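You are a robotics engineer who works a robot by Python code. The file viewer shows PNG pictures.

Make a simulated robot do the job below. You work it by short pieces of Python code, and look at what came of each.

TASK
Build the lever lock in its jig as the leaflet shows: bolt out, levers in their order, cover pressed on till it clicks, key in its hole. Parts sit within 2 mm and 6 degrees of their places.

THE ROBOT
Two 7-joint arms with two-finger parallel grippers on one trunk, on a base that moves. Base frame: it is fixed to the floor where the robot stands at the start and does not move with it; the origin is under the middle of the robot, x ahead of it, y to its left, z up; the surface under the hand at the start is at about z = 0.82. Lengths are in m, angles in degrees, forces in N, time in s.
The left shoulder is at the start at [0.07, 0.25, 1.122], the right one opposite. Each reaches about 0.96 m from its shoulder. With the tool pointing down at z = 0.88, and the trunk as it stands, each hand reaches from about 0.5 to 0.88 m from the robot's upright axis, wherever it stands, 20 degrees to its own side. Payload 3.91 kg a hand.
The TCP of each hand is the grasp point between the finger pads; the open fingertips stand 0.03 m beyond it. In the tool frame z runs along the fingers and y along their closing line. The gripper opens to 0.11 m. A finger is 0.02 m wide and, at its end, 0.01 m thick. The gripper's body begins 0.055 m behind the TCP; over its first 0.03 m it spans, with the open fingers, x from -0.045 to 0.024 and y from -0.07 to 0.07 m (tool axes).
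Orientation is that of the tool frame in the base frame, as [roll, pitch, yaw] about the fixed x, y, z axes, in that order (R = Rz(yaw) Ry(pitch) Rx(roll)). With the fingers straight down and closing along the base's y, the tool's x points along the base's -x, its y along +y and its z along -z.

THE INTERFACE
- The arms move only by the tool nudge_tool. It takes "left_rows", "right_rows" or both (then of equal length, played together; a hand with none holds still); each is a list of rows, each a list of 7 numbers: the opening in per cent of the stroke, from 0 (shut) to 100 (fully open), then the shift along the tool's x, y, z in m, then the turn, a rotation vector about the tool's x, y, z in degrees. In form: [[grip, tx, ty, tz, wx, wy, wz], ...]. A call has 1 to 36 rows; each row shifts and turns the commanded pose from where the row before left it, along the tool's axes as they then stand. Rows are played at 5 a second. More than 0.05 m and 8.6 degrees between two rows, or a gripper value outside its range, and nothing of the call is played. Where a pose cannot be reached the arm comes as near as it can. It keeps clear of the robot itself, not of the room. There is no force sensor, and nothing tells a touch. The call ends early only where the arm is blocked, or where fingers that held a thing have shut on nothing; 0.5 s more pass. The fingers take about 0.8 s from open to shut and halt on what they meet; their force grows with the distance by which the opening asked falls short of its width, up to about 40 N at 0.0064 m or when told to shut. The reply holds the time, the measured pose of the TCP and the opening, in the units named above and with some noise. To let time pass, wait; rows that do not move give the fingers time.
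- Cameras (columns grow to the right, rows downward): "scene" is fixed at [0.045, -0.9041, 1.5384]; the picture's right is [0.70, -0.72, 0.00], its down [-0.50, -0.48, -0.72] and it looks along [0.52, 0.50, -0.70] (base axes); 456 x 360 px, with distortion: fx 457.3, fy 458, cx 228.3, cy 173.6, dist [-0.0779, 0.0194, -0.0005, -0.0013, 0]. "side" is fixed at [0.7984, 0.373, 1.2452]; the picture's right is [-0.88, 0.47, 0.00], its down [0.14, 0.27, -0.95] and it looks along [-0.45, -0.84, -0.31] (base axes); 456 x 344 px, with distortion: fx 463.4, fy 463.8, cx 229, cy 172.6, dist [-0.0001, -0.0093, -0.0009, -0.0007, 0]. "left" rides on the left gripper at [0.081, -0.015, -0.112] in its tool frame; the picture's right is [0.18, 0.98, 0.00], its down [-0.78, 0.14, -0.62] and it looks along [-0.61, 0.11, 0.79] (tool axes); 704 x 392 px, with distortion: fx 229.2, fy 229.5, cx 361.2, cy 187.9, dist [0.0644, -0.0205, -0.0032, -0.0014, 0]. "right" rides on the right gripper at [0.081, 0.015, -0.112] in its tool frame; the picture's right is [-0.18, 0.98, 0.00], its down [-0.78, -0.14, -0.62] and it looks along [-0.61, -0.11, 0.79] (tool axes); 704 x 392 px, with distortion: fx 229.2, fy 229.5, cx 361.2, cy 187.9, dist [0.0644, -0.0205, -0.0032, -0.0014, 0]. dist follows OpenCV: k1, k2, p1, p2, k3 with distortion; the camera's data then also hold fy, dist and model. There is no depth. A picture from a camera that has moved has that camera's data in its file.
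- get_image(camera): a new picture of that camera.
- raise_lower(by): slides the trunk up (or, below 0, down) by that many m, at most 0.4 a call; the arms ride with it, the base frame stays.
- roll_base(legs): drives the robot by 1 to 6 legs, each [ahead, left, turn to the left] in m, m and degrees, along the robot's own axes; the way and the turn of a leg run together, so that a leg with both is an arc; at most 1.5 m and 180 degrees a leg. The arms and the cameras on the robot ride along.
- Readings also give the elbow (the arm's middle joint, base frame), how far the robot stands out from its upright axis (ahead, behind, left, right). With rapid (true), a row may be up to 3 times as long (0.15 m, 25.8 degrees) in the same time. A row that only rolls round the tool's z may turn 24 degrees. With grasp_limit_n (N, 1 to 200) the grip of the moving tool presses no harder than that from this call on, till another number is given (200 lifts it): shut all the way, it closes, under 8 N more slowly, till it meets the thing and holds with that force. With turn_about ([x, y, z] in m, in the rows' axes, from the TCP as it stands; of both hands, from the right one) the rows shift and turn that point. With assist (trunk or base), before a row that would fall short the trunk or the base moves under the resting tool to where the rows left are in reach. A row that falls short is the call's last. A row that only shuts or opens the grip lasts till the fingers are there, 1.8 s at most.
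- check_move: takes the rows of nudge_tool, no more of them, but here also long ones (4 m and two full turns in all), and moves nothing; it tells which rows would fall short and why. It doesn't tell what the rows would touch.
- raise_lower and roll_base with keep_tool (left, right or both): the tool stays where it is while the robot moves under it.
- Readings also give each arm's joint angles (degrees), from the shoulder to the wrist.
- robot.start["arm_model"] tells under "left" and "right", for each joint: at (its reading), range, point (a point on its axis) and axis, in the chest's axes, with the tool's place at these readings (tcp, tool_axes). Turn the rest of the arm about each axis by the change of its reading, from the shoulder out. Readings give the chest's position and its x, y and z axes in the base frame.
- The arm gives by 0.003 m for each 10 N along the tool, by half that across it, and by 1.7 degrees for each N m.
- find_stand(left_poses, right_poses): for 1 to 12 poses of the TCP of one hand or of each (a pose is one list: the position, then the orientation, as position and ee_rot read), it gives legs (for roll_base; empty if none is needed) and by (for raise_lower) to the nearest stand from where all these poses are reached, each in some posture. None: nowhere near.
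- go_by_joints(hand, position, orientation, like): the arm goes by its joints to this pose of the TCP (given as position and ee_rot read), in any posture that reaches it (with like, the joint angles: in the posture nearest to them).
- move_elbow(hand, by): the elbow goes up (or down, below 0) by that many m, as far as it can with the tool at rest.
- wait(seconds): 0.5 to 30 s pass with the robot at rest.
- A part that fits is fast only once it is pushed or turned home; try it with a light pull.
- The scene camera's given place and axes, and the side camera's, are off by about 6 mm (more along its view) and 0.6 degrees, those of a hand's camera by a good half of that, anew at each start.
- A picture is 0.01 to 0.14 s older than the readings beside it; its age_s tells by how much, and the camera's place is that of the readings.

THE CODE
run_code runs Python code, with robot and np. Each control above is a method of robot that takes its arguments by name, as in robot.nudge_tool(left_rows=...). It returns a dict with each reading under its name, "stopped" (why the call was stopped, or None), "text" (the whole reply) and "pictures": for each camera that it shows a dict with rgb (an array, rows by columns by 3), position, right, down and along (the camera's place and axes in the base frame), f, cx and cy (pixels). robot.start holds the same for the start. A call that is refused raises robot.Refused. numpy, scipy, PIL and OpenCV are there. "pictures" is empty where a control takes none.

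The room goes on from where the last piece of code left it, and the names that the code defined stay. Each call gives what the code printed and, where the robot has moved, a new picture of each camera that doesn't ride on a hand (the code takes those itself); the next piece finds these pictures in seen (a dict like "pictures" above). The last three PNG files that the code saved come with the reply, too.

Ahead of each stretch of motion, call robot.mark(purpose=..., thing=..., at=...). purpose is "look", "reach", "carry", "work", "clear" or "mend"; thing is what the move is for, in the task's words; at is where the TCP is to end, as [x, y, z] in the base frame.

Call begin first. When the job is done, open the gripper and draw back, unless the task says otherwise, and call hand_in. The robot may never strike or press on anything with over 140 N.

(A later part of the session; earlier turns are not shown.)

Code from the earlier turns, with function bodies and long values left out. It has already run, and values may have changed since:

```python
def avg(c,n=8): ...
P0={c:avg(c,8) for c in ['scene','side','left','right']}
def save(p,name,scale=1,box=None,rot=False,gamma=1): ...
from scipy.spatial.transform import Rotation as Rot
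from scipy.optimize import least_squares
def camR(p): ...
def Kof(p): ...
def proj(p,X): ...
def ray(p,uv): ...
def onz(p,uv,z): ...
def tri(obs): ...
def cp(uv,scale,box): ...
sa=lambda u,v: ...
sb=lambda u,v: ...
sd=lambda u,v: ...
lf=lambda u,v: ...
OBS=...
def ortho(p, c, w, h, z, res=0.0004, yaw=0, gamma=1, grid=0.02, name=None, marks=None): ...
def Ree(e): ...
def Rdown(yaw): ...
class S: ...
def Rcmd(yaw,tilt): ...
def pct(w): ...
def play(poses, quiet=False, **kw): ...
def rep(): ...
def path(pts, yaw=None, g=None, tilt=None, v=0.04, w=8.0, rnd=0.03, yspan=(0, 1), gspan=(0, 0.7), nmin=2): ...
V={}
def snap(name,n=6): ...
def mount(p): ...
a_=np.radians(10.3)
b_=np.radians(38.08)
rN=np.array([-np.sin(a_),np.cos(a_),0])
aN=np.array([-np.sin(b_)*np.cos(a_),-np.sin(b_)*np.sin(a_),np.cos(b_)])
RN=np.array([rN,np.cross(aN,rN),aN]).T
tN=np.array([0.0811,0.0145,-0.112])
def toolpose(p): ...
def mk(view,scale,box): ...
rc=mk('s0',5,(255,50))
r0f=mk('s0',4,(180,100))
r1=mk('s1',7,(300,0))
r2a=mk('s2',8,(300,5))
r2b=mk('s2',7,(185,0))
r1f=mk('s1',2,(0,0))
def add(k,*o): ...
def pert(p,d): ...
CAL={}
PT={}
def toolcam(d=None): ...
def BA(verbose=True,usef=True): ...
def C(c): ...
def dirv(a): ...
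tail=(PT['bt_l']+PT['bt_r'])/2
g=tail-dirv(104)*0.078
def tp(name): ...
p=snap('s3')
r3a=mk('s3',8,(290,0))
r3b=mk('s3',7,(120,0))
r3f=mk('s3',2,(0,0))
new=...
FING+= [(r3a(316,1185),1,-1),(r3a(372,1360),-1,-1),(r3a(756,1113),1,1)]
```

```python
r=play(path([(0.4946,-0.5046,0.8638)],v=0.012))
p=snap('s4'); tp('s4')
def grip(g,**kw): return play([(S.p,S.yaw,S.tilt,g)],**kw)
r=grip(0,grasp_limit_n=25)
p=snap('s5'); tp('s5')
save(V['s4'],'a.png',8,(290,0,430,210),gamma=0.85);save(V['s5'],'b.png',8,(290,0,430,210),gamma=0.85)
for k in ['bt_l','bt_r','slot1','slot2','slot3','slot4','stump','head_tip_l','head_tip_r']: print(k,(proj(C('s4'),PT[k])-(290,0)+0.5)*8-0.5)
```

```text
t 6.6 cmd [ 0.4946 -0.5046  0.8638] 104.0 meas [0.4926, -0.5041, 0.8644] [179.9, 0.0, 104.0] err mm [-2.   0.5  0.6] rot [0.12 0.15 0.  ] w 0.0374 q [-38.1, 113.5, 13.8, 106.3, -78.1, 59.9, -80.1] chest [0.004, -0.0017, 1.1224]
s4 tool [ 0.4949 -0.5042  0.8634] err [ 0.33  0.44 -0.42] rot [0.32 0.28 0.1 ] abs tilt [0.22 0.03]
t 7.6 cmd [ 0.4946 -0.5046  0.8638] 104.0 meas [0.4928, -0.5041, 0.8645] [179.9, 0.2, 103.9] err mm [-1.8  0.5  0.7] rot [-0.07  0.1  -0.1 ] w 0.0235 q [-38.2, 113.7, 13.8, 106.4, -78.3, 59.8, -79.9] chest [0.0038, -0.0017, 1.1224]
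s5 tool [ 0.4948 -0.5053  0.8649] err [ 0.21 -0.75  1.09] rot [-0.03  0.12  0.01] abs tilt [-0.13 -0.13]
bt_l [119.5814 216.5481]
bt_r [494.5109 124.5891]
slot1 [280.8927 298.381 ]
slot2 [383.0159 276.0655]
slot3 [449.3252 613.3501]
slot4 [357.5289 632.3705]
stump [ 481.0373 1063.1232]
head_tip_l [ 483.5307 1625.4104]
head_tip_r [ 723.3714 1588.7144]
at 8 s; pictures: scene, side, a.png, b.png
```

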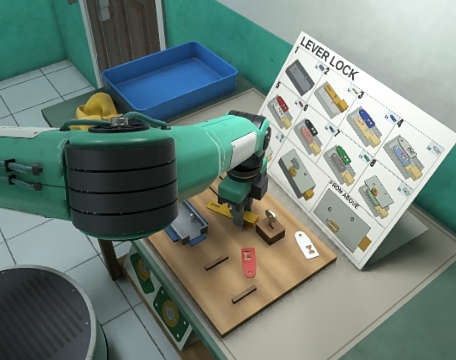

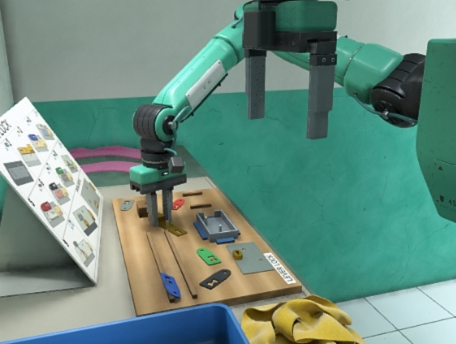

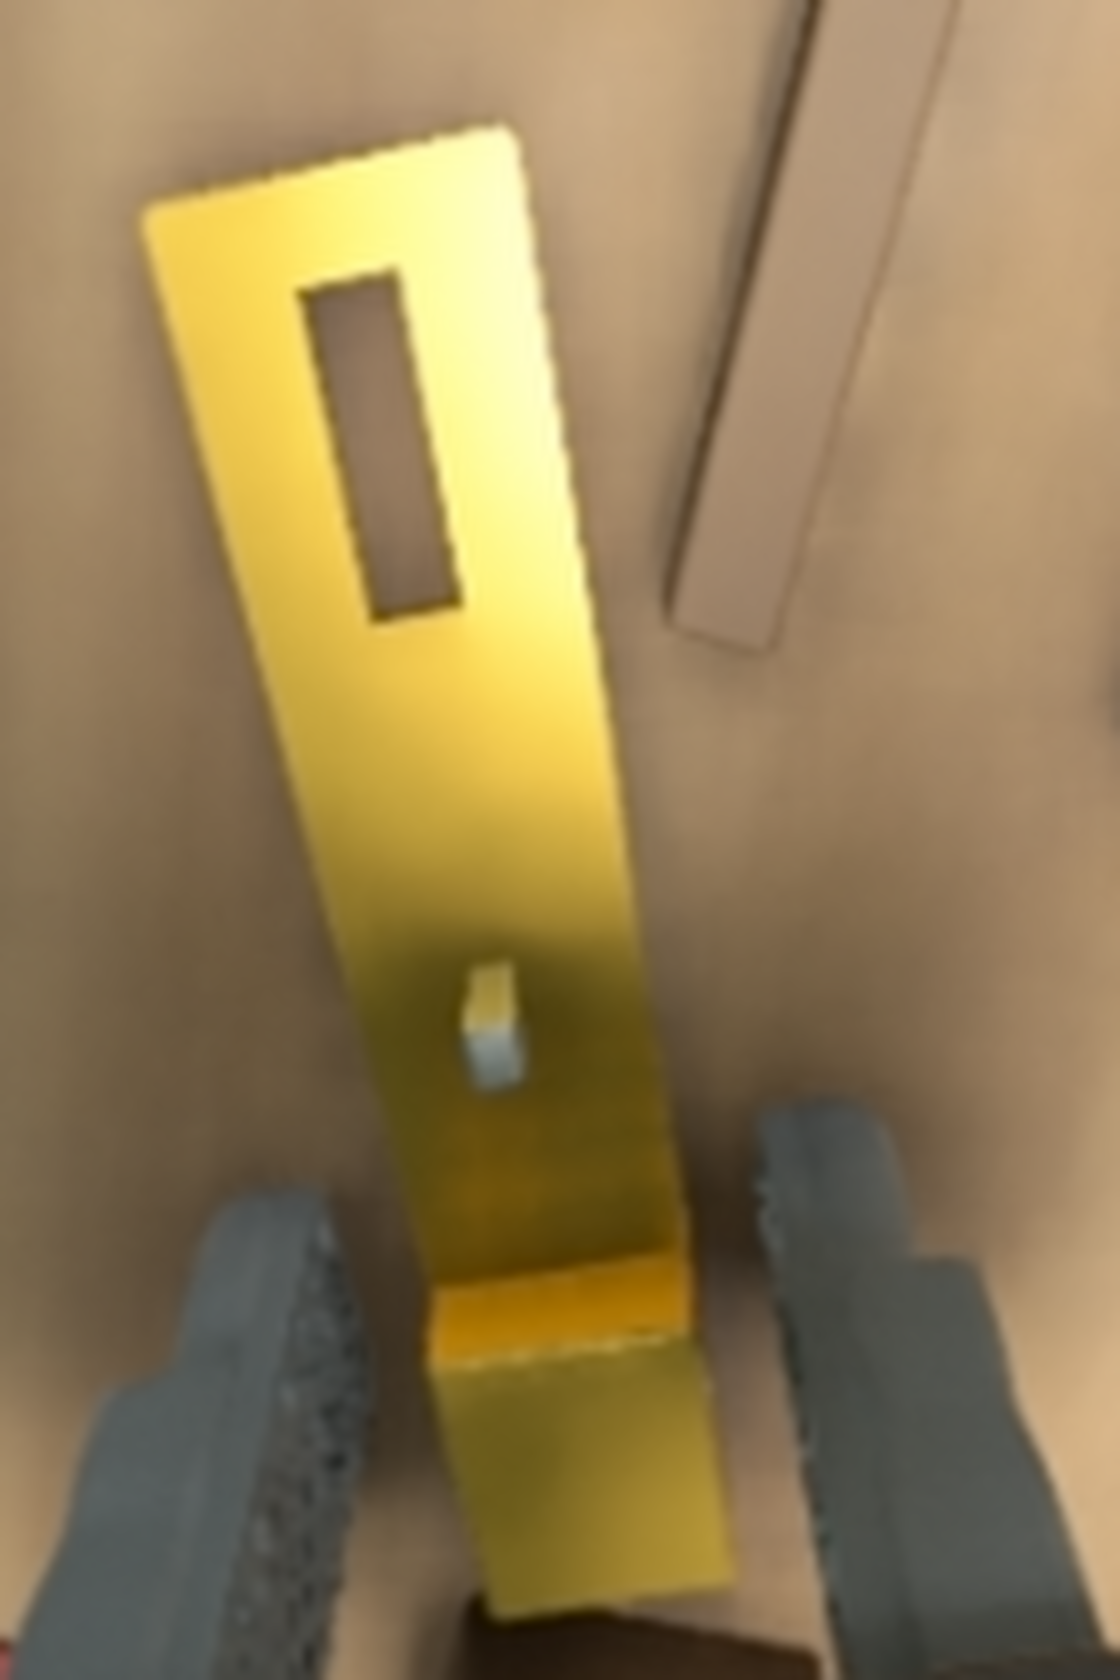

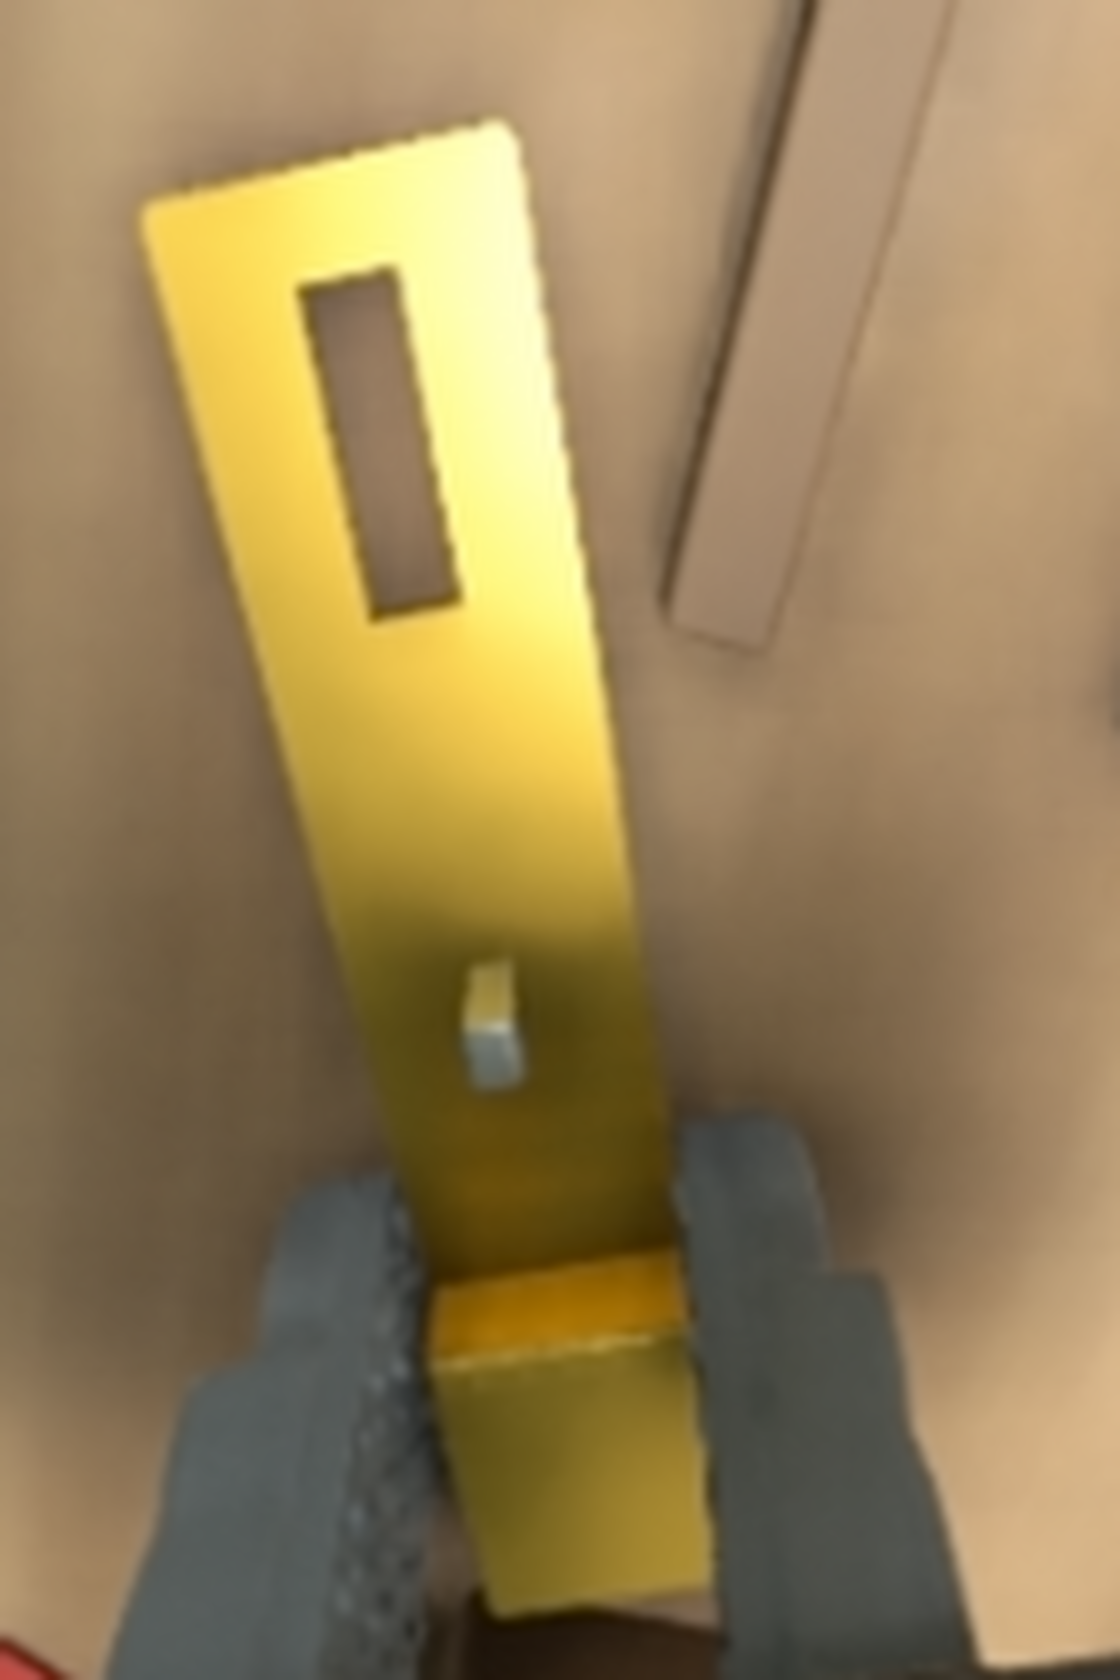

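```python
r4=mk('s4',8,(290,0))
new={'bt_l':r4(138,208),'bt_r':r4(513,119),'slot1':r4(295,290),'slot2':r4(398,267),'slot3':r4(464,607),'slot4':r4(372,626),'stump':r4(494,1058),
'head_base_l':r4(435,1289),'head_in_l':r4(429,1368),'head_in_r':r4(692,1332),'head_tip_l':r4(492,1621),'head_tip_r':r4(735,1585)}
for k,o in new.items(): add(k,o)
tc=toolcam()
for k in ['bt_l','bt_r','slot1','slot2','slot3','slot4','head_base_l']: print(k,onz(tc,new[k][1],0.0288)*1e3)
T=PT['pin1']-dirv(79.8)*0.0687
robot.mark(purpose='carry',thing='bolt',at=[T[0],T[1],0.866])
r=play(path([(S.p[0],S.p[1],0.905),(T[0],T[1],0.905),(T[0],T[1],0.894)],yaw=79.8,v=0.025,yspan=(0.15,0.9),rnd=0.02))
p=snap('s6'); tp('s6')
save(p,'a.png',2); save(p,'b.png',7,(240,0,440,215),gamma=0.85)
```

```text
bt_l [ 77.8959 -11.7716  28.8   ]
bt_r [77.9899 12.393  28.8   ]
slot1 [72.1718 -3.2242 28.8   ]
slot2 [72.1656  3.6217 28.8   ]
slot3 [52.4095  3.4426 28.8   ]
slot4 [52.3868 -3.3288 28.8   ]
head_base_l [ -1.9414 -11.5923  28.8   ]
t 9.6 cmd [ 0.3969 -0.4579  0.894 ] 79.8 meas [0.3947, -0.4573, 0.8954] [179.7, 0.4, 79.7] err mm [-2.16  0.6   1.4 ] rot [-0.35  0.03 -0.1 ] w 0.0235 q [-5.3, 106.3, -10.8, 126.8, -86.8, 67.5, -44.3] chest [0.0039, -0.0021, 1.1223]
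s6 tool [ 0.3956 -0.4576  0.8937] err [-1.27  0.35 -0.31] rot [-0.16  0.12 -0.03] abs tilt [-0.26 -0.13]
at 10 s; pictures: scene, side, a.png, b.png
```

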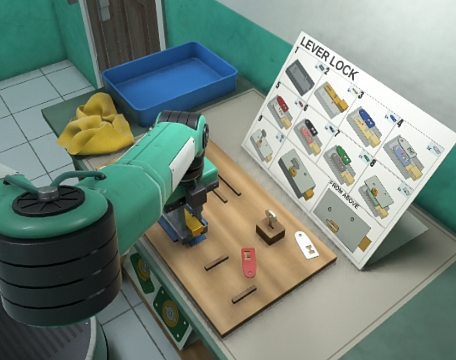

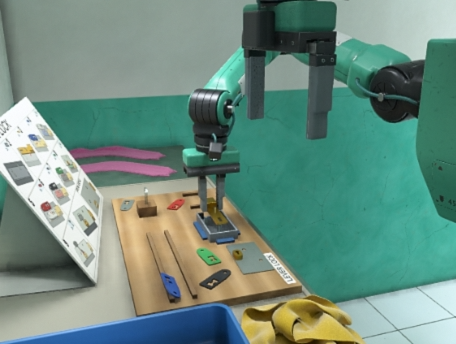

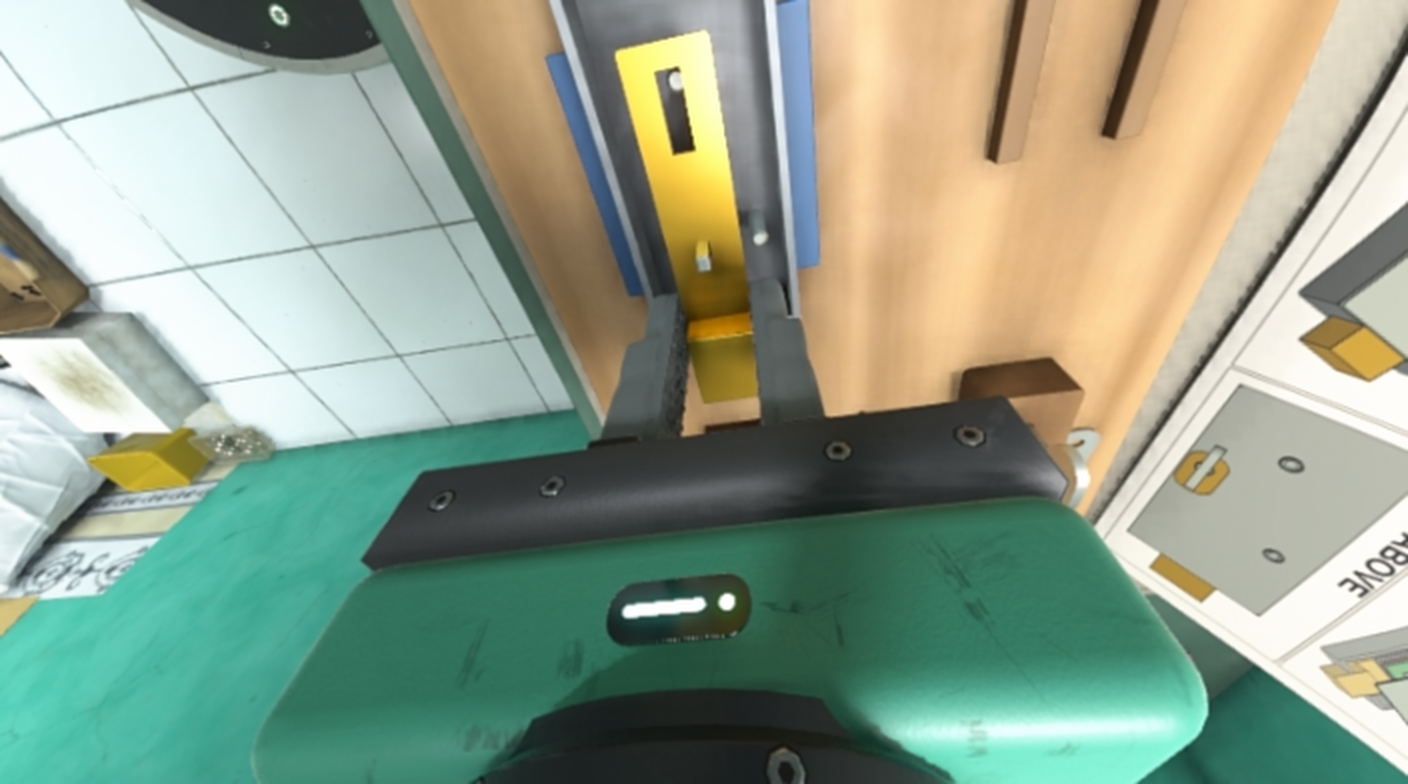

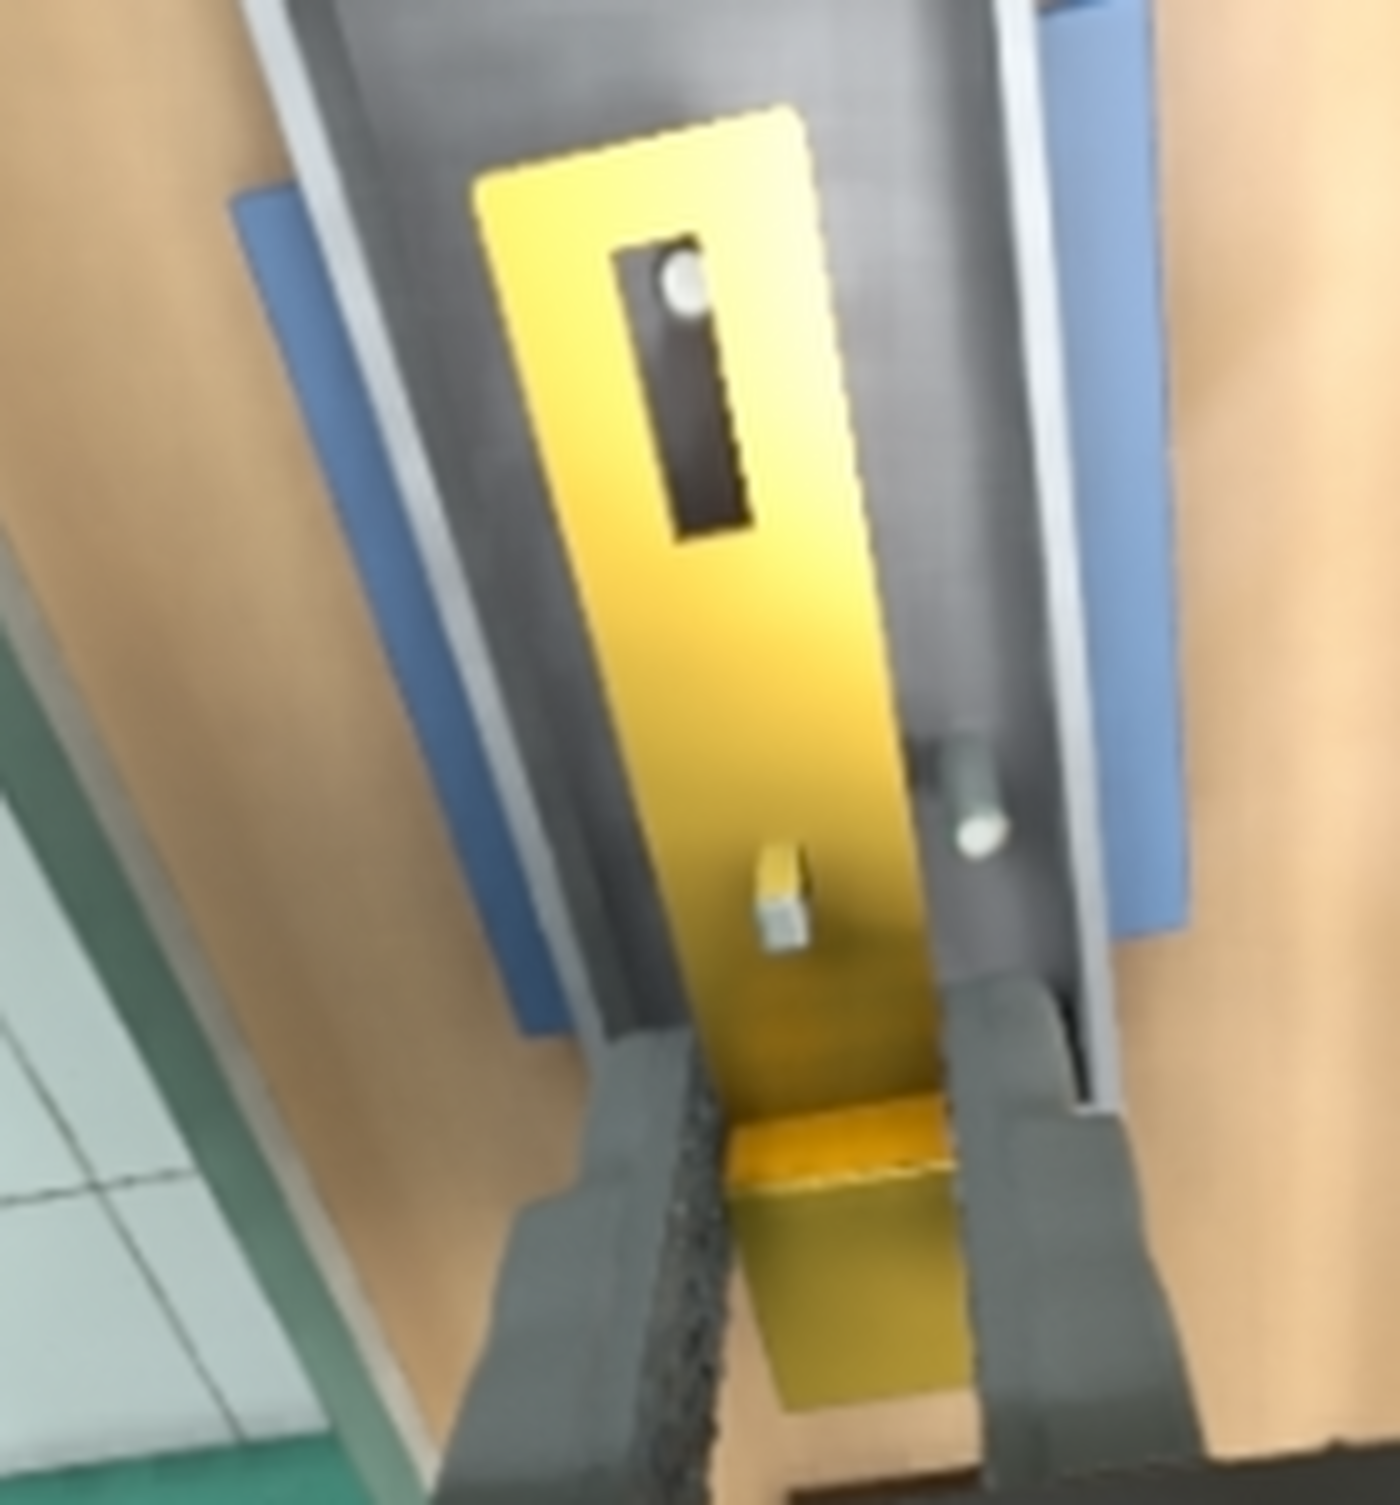

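```python
from scipy.ndimage import map_coordinates, gaussian_filter1d
def TC(name):
    q=toolcam(); q['rgb']=V[name]['rgb']; return q
def sample(p,X):
    uv=proj(p,X)
    return np.stack([map_coordinates(p['rgb'][...,c],[uv[...,1],uv[...,0]],order=1,mode='nearest') for c in range(3)],-1)
def edge(p,X,n,rng=0.0015,along=0.001,step=0.00005):
    # strongest edge along n from X; returns offset and strength
    X=np.array(X,float);n=np.array(n,float);t=np.array([-n[1],n[0],0]); s=np.arange(-rng-0.001,rng+0.001,step); a=np.linspace(-along,along,9)
    I=sample(p,X+s[:,None,None]*n+a[None,:,None]*t).mean(1)
    G=np.linalg.norm(gaussian_filter1d(I,0.0003/step,axis=0,order=1),axis=1); G[np.abs(s)>rng]=0
    i=G.argmax(); return s[i],G[i]
r6=mk('s6',7,(240,0)); q=TC('s6')
for k,o,z in [('pin1',r6(688,281),0.0382),('pin2',r6(981,833),0.0382),('case_fr',r6(1120,1113),0.042),('s1',r6(609,253),0.0288),('s2',r6(697,232),0.0288),('s3',r6(756,527),0.0288),('s4',r6(675,545),0.0288),('stump',r6(783,926),0.016),('stumpb',r6(780,843),0.0288)]: print(k,onz(q,o[1],z)*1e3)
for x in [0.08,0.07,0.06,0.05,0.04,0.03,0.02,0.01,0.0]:
    e=[(y+edge(q,(x,y,0.042),(0,1,0),0.0011,0.003)[0])*1e3 for y in (-0.028,-0.0255,0.0265,0.029)]
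    b=[(y+edge(q,(x,y,0.0288),(0,1,0),0.0011,0.003)[0])*1e3 for y in (-0.012,0.012)]
    print(x,np.round(e,2),round(np.mean(e),2),np.round(b,2),round(np.mean(b),2))
```

```text
pin1 [68.7227  1.2035 38.2   ]
pin2 [20.6044 18.3222 38.2   ]
case_fr [-15.7837  29.541   42.    ]
s1 [72.1993 -3.1444 28.8   ]
s2 [72.2702  3.5588 28.8   ]
s3 [52.6973  3.5136 28.8   ]
s4 [52.5854 -3.3134 28.8   ]
stump [24.4858  0.1121 16.    ]
stumpb [26.8156 -0.1094 28.8   ]
0.08 [-27.55 -24.55  27.55  27.9 ] 0.84 [-11.8  12.2] 0.2
0.07 [-27.6  -24.65  27.4   30.05] 1.3 [-12.   12.4] 0.2
0.06 [-27.65 -24.65  27.3   30.05] 1.26 [-12.1   12.35] 0.13
0.05 [-27.75 -24.65  27.3   30.05] 1.24 [-12.05  12.3 ] 0.13
0.04 [-27.7  -24.8   27.25  30.05] 1.2 [-12.15  12.2 ] 0.03
0.03 [-27.8  -24.8   27.05  30.05] 1.13 [-12.2   12.15] -0.02
0.02 [-27.95 -24.9   27.05  30.  ] 1.05 [-12.2   12.05] -0.07
0.01 [-27.8  -25.    27.1   29.95] 1.06 [-12.15  12.  ] -0.07
0.0 [-28.   -25.35  26.95  29.9 ] 0.88 [-13.1  11.6] -0.75
at 10 s; pictures: none, as the robot has not moved
```

```python
def tshift(dx,dy,z): 
    q=S.p+Rdown(S.yaw)@np.array([dx,dy,0])*1e-3; q[2]=z; return q
r=play(path([tshift(0,1.1,0.889)],v=0.004))
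p=snap('s7'); tp('s7'); q=TC('s7')
def caseline(q,z,xs,y0=0):
    o=[]
    for x in xs:
        e=np.array([(y+y0+edge(q,(x,y+y0,z),(0,1,0),0.0013,0.003)[0])*1e3 for y in (-0.029,-0.026,0.026,0.029)]); o.append(e)
        print(x,np.round(e,2),round(np.mean(e),2),'w',round((e[2]+e[3]-e[0]-e[1])/2,2))
    return np.array(o)
caseline(q,0.037,[0.07,0.055,0.04,0.025,0.012])
save(p,'b.png',7,(240,0,440,215),gamma=0.85)
```

```text
t 10.4 cmd [ 0.3979 -0.4581  0.889 ] 79.8 meas [0.3967, -0.4574, 0.8909] [179.6, 0.4, 79.7] err mm [-1.24  0.7   1.9 ] rot [-0.36 -0.07 -0.1 ] w 0.0235 q [-6.9, 105.5, -9.6, 126.5, -87.6, 67.5, -44.1] chest [0.0037, -0.0019, 1.1224]
s7 tool [ 0.3967 -0.4558  0.8894] err [-1.22  2.32  0.36] rot [-0.12 -0.05 -0.02] abs tilt [-0.22 -0.3 ]
0.07 [-28.95 -25.95  26.15  28.85] 0.03 w 54.95
0.055 [-29.05 -26.05  25.95  28.85] -0.07 w 54.95
0.04 [-29.15 -26.05  25.95  28.75] -0.12 w 54.95
0.025 [-29.1  -26.25  25.8   28.75] -0.2 w 54.95
0.012 [-29.45 -26.25  25.7   28.65] -0.34 w 55.03
at 10 s; pictures: scene, side, b.png
```

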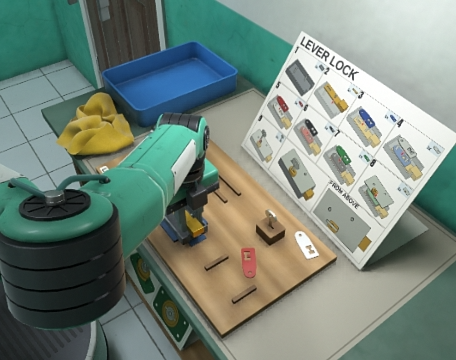

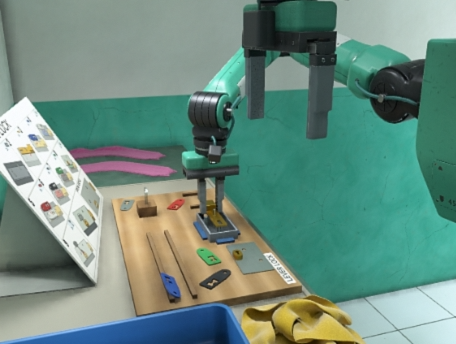

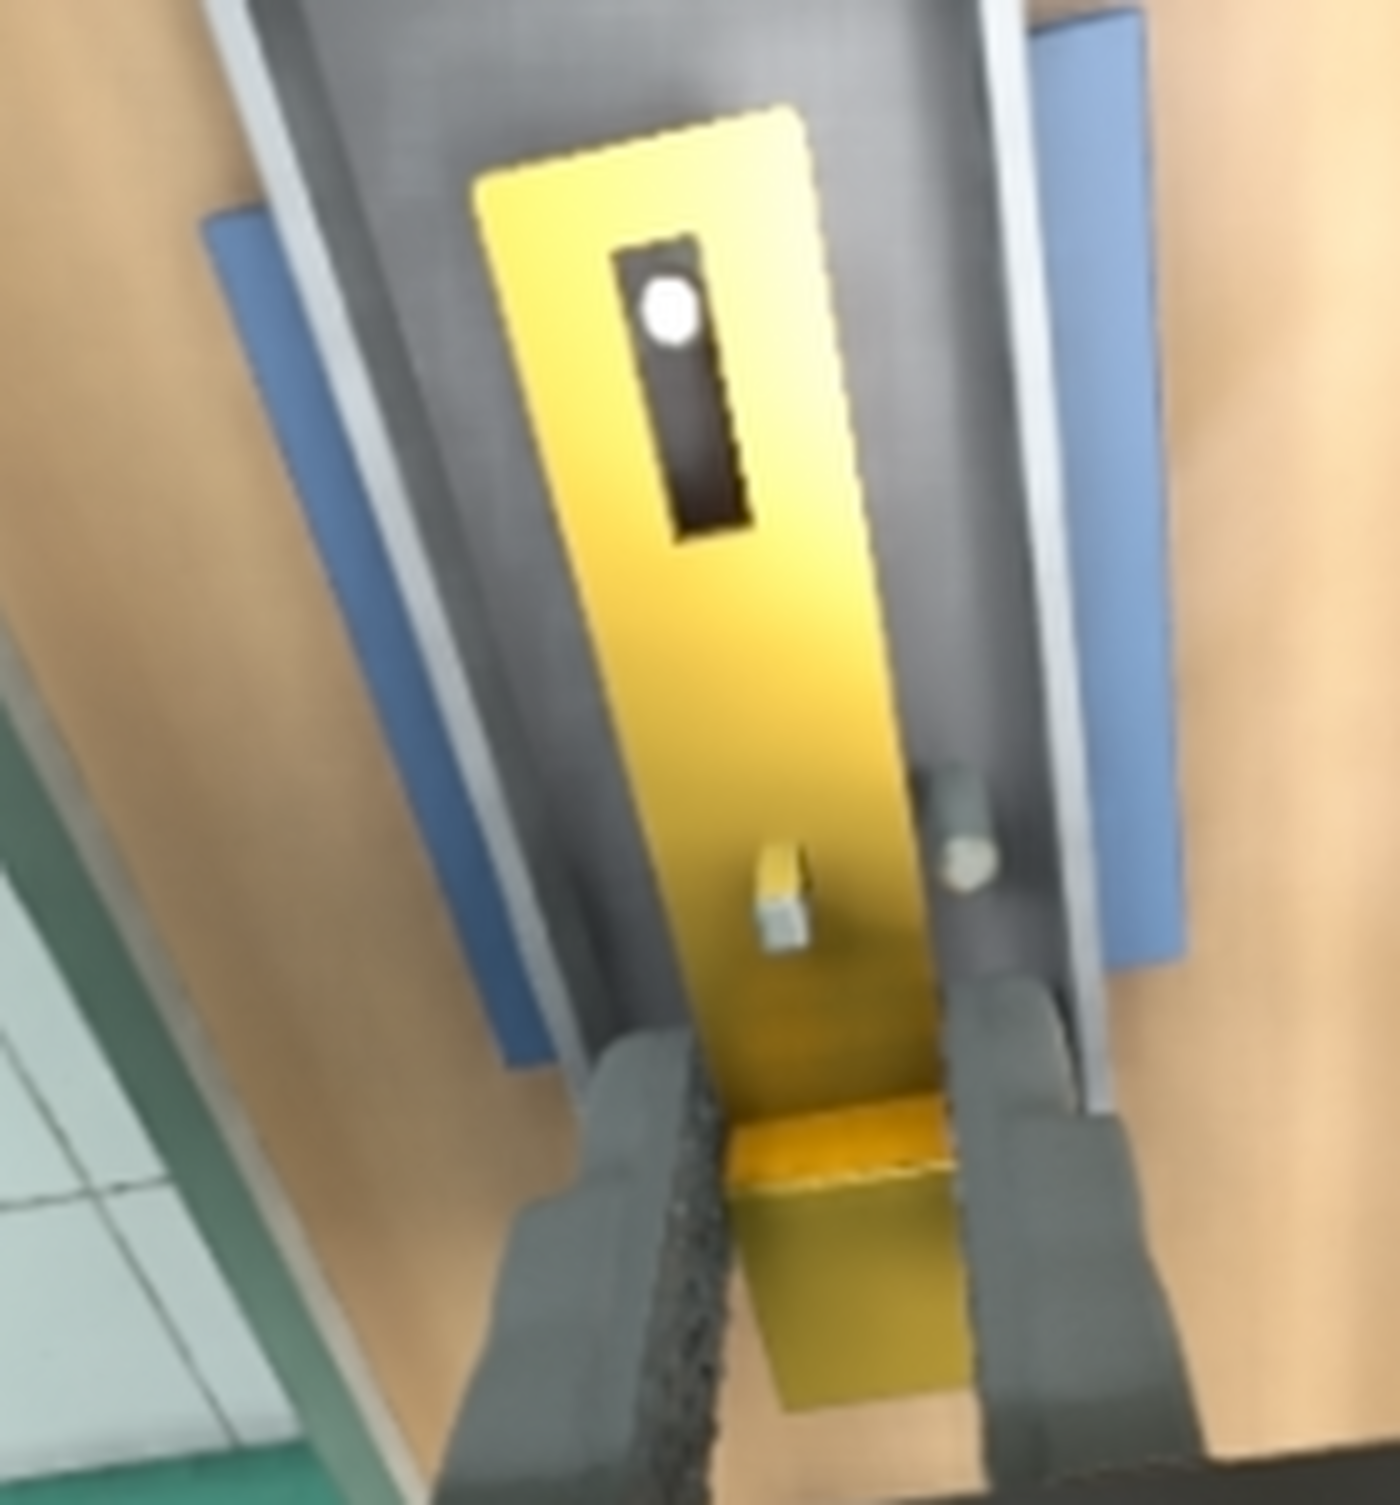

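```python
print(onz(q,cp((671,310),7,(240,0)),0.0332)*1e3)
r=play(path([tshift(-0.5,-0.1,0.872)],v=0.005))
p=snap('s8'); tp('s8'); q=TC('s8')
caseline(q,0.020,[0.07,0.055,0.04,0.025])
save(p,'b.png',7,(240,0,440,215),gamma=0.85)
```

```text
[67.6121 -0.0412 33.2   ]
t 11.7 cmd [ 0.3978 -0.4586  0.872 ] 79.8 meas [0.3969, -0.4582, 0.8728] [179.6, 0.4, 79.7] err mm [-0.85  0.37  0.8 ] rot [-0.36 -0.07 -0.1 ] w 0.0235 q [-10.1, 103.9, -8.4, 126.0, -90.1, 66.8, -43.5] chest [0.0038, -0.002, 1.1223]
s8 tool [ 0.3979 -0.4577  0.871 ] err [ 0.18  0.88 -1.  ] rot [-0.07 -0.01  0.04] abs tilt [-0.17 -0.26]
0.07 [-29.2  -26.2   25.8   28.65] -0.24 w 54.92
0.055 [-29.25 -26.3   25.7   28.55] -0.32 w 54.9
0.04 [-29.4  -26.35  25.65  28.5 ] -0.4 w 54.95
0.025 [-29.45 -26.45  25.5   28.45] -0.49 w 54.92
at 12 s; pictures: scene, side, b.png
```

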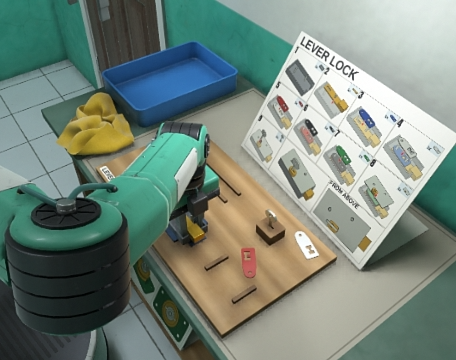

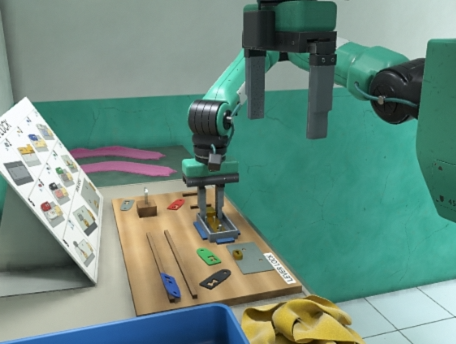

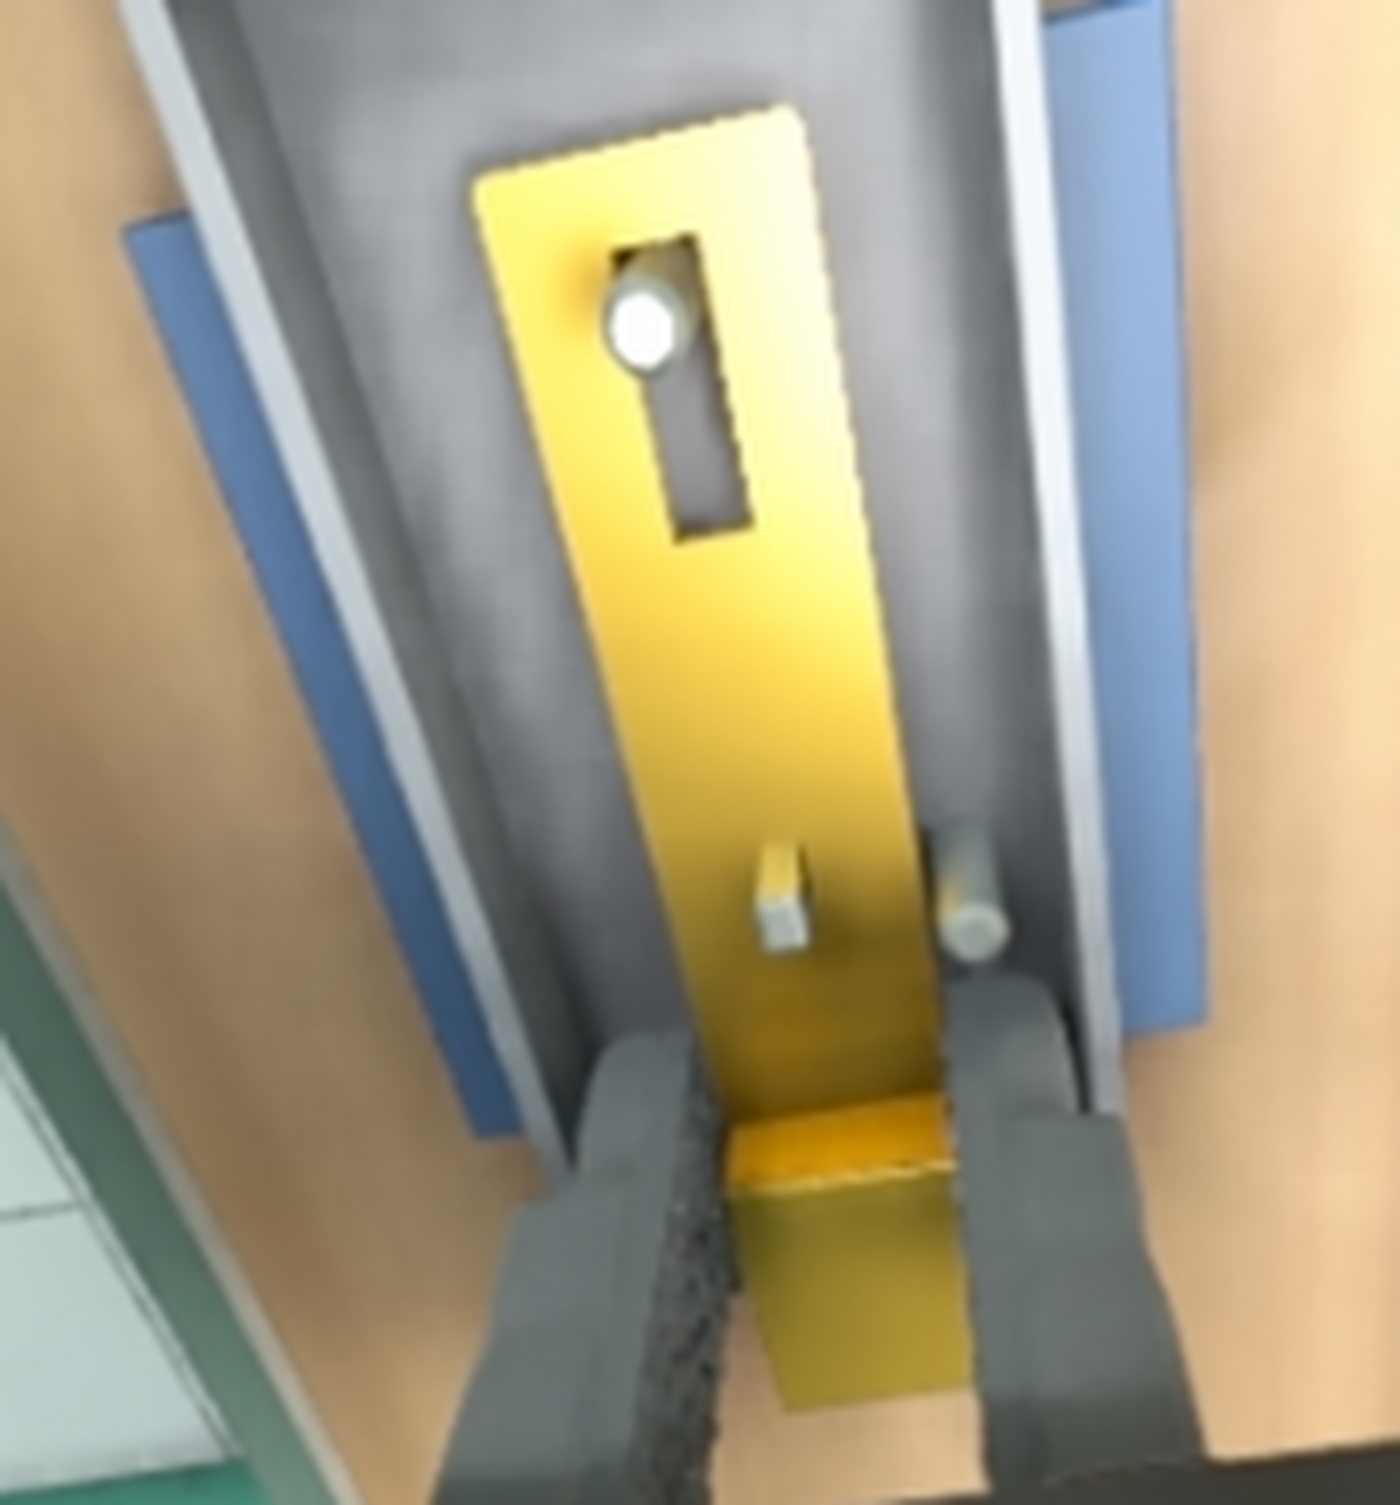

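```python
print(onz(q,cp((642,329),7,(240,0)),0.0162)*1e3,onz(q,cp((973,933),7,(240,0)),0.0162)*1e3)
r=play(path([tshift(0,-0.25,0.8658)],v=0.003))
p=snap('s9'); tp('s9'); q=TC('s9')
caseline(q,0.0138,[0.07,0.055,0.04,0.025])
save(p,'b.png',7,(240,0,440,215),gamma=0.85)
```

```text
[68.5791 -0.3425 16.2   ] [20.7454 16.2858 16.2   ]
t 12.7 cmd [ 0.3975 -0.4585  0.8658] 79.8 meas [0.3973, -0.4583, 0.8681] [179.6, 0.3, 79.7] err mm [-0.21  0.23  2.3 ] rot [-0.27 -0.09 -0.1 ] w 0.0235 q [-10.8, 103.5, -8.2, 125.9, -90.8, 66.6, -43.3] chest [0.0036, -0.0018, 1.1224]
s9 tool [ 0.3971 -0.4571  0.8674] err [-0.43  1.39  1.6 ] rot [ 0.06 -0.05  0.02] abs tilt [-0.04 -0.3 ]
0.07 [-28.05 -25.15  26.25  29.1 ] 0.54 w 54.28
0.055 [-28.15 -25.2   26.25  29.  ] 0.48 w 54.3
0.04 [-28.25 -25.2   26.1   29.  ] 0.41 w 54.27
0.025 [-28.3 -25.4  26.1  28.9] 0.33 w 54.35
at 13 s; pictures: scene, side, b.png
```

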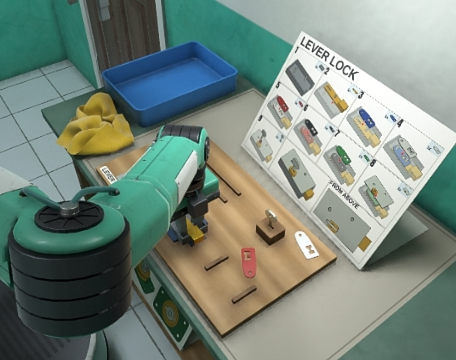

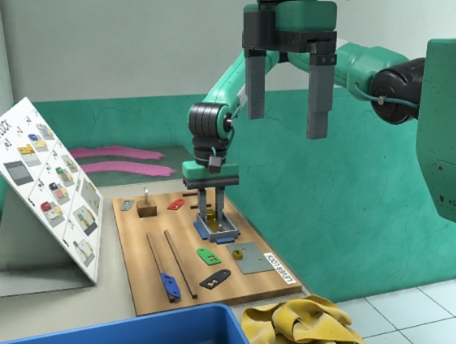

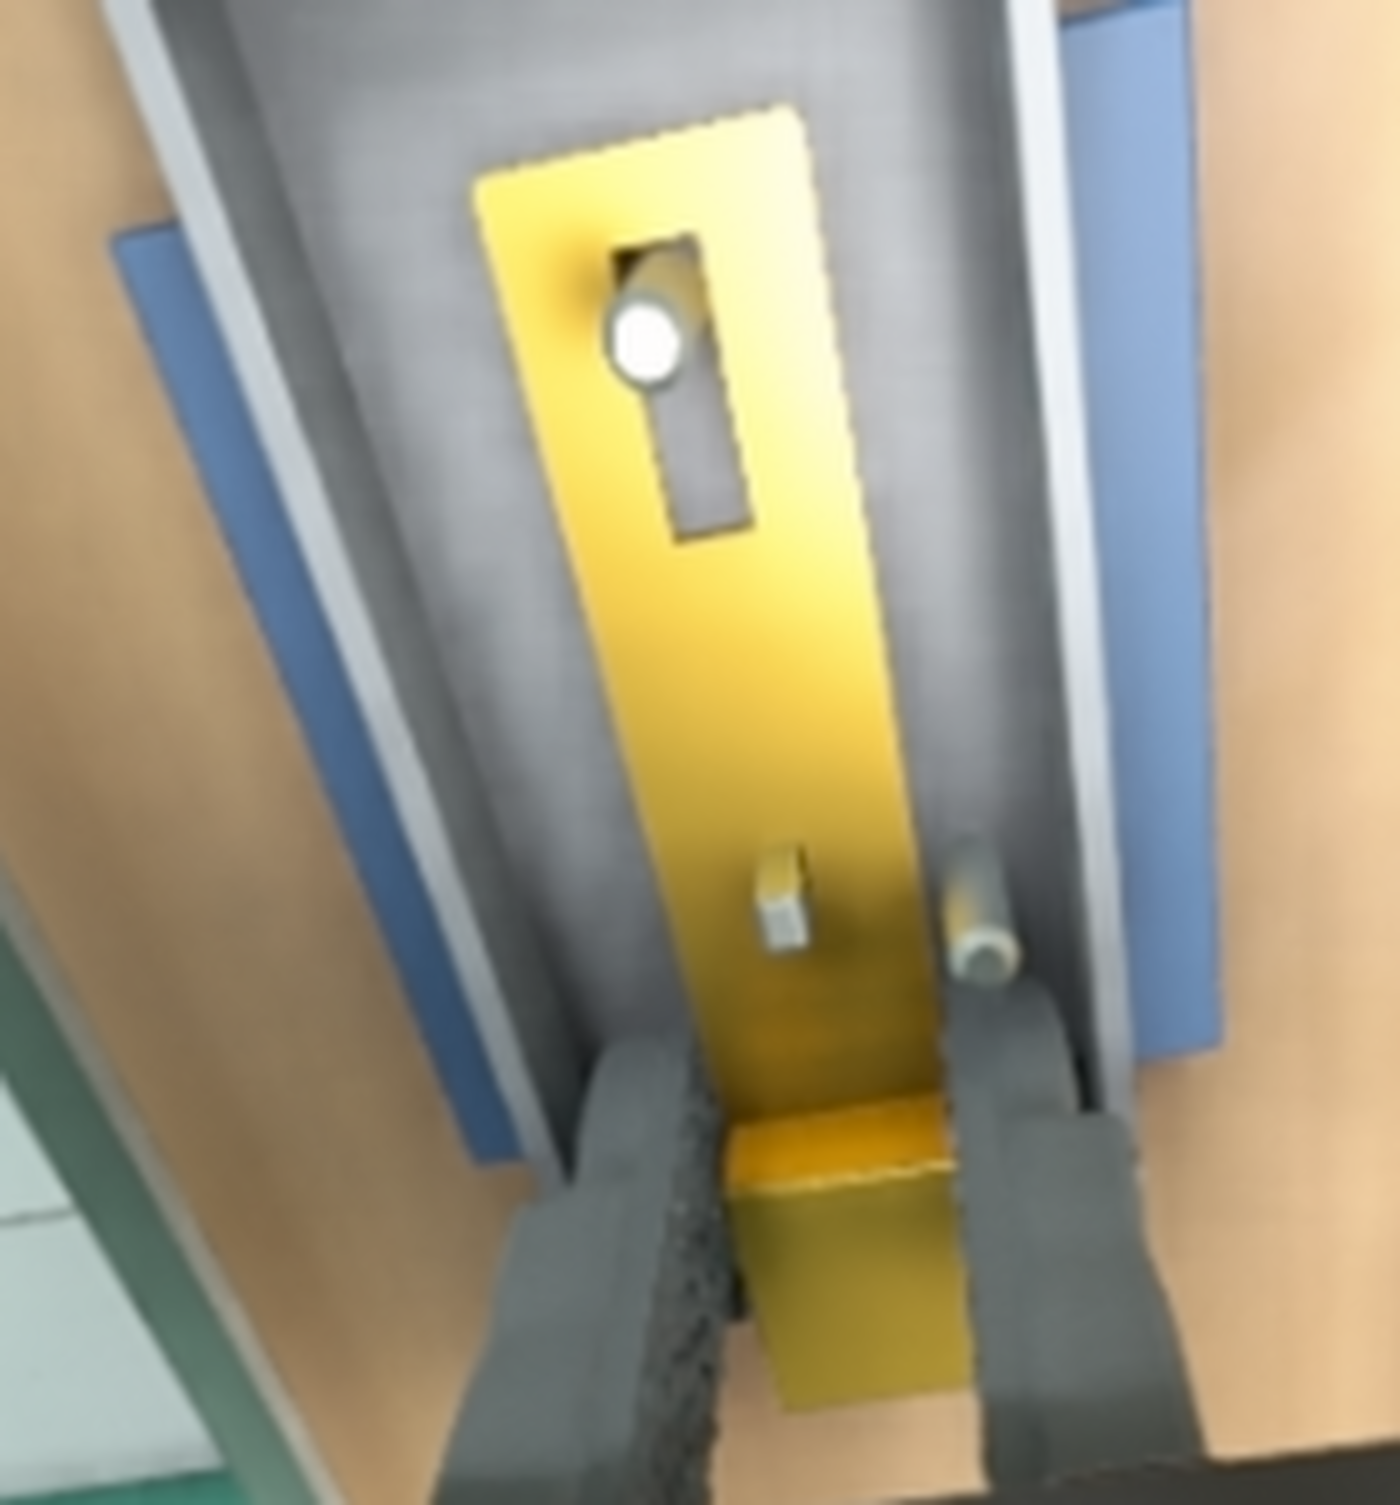

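```python
robot.mark(purpose='clear',thing='bolt',at=[S.p[0],S.p[1],0.915])
play([(S.p+[0,0,0.0008],S.yaw,S.tilt,pct(0.028))]*3)
play(path([(S.p[0],S.p[1],0.90),(S.p[0]+0.012,S.p[1]+0.03,0.925)],v=0.02,rnd=0.012))
p=snap('s10'); tp('s10')
save(p,'a.png',2); save(p,'b.png',7,(240,0,440,215),gamma=0.85)
```

```text
t 13.9 cmd [ 0.3975 -0.4585  0.8666] 79.8 meas [0.3971, -0.4588, 0.868] [179.9, 0.1, 79.8] err mm [-0.41 -0.27  1.4 ] rot [-0.02  0.17 -0.  ] w 0.0279 q [-10.8, 103.4, -8.3, 125.8, -90.6, 66.7, -43.6] chest [0.0028, -0.0024, 1.1212]
t 15.4 cmd [ 0.4095 -0.4285  0.925 ] 79.8 meas [0.4073, -0.4279, 0.926] [179.8, 0.2, 79.8] err mm [-2.21  0.63  1.  ] rot [-0.13  0.09 -0.  ] w 0.0279 q [-14.0, 108.3, 3.3, 127.5, -82.7, 70.4, -40.7] chest [0.0029, -0.0023, 1.1212]
s10 tool [ 0.4081 -0.4284  0.926 ] err [-1.4   0.1   1.04] rot [0.03 0.13 0.07] abs tilt [-0.07 -0.12]
at 15 s; pictures: scene, side, a.png, b.png
```

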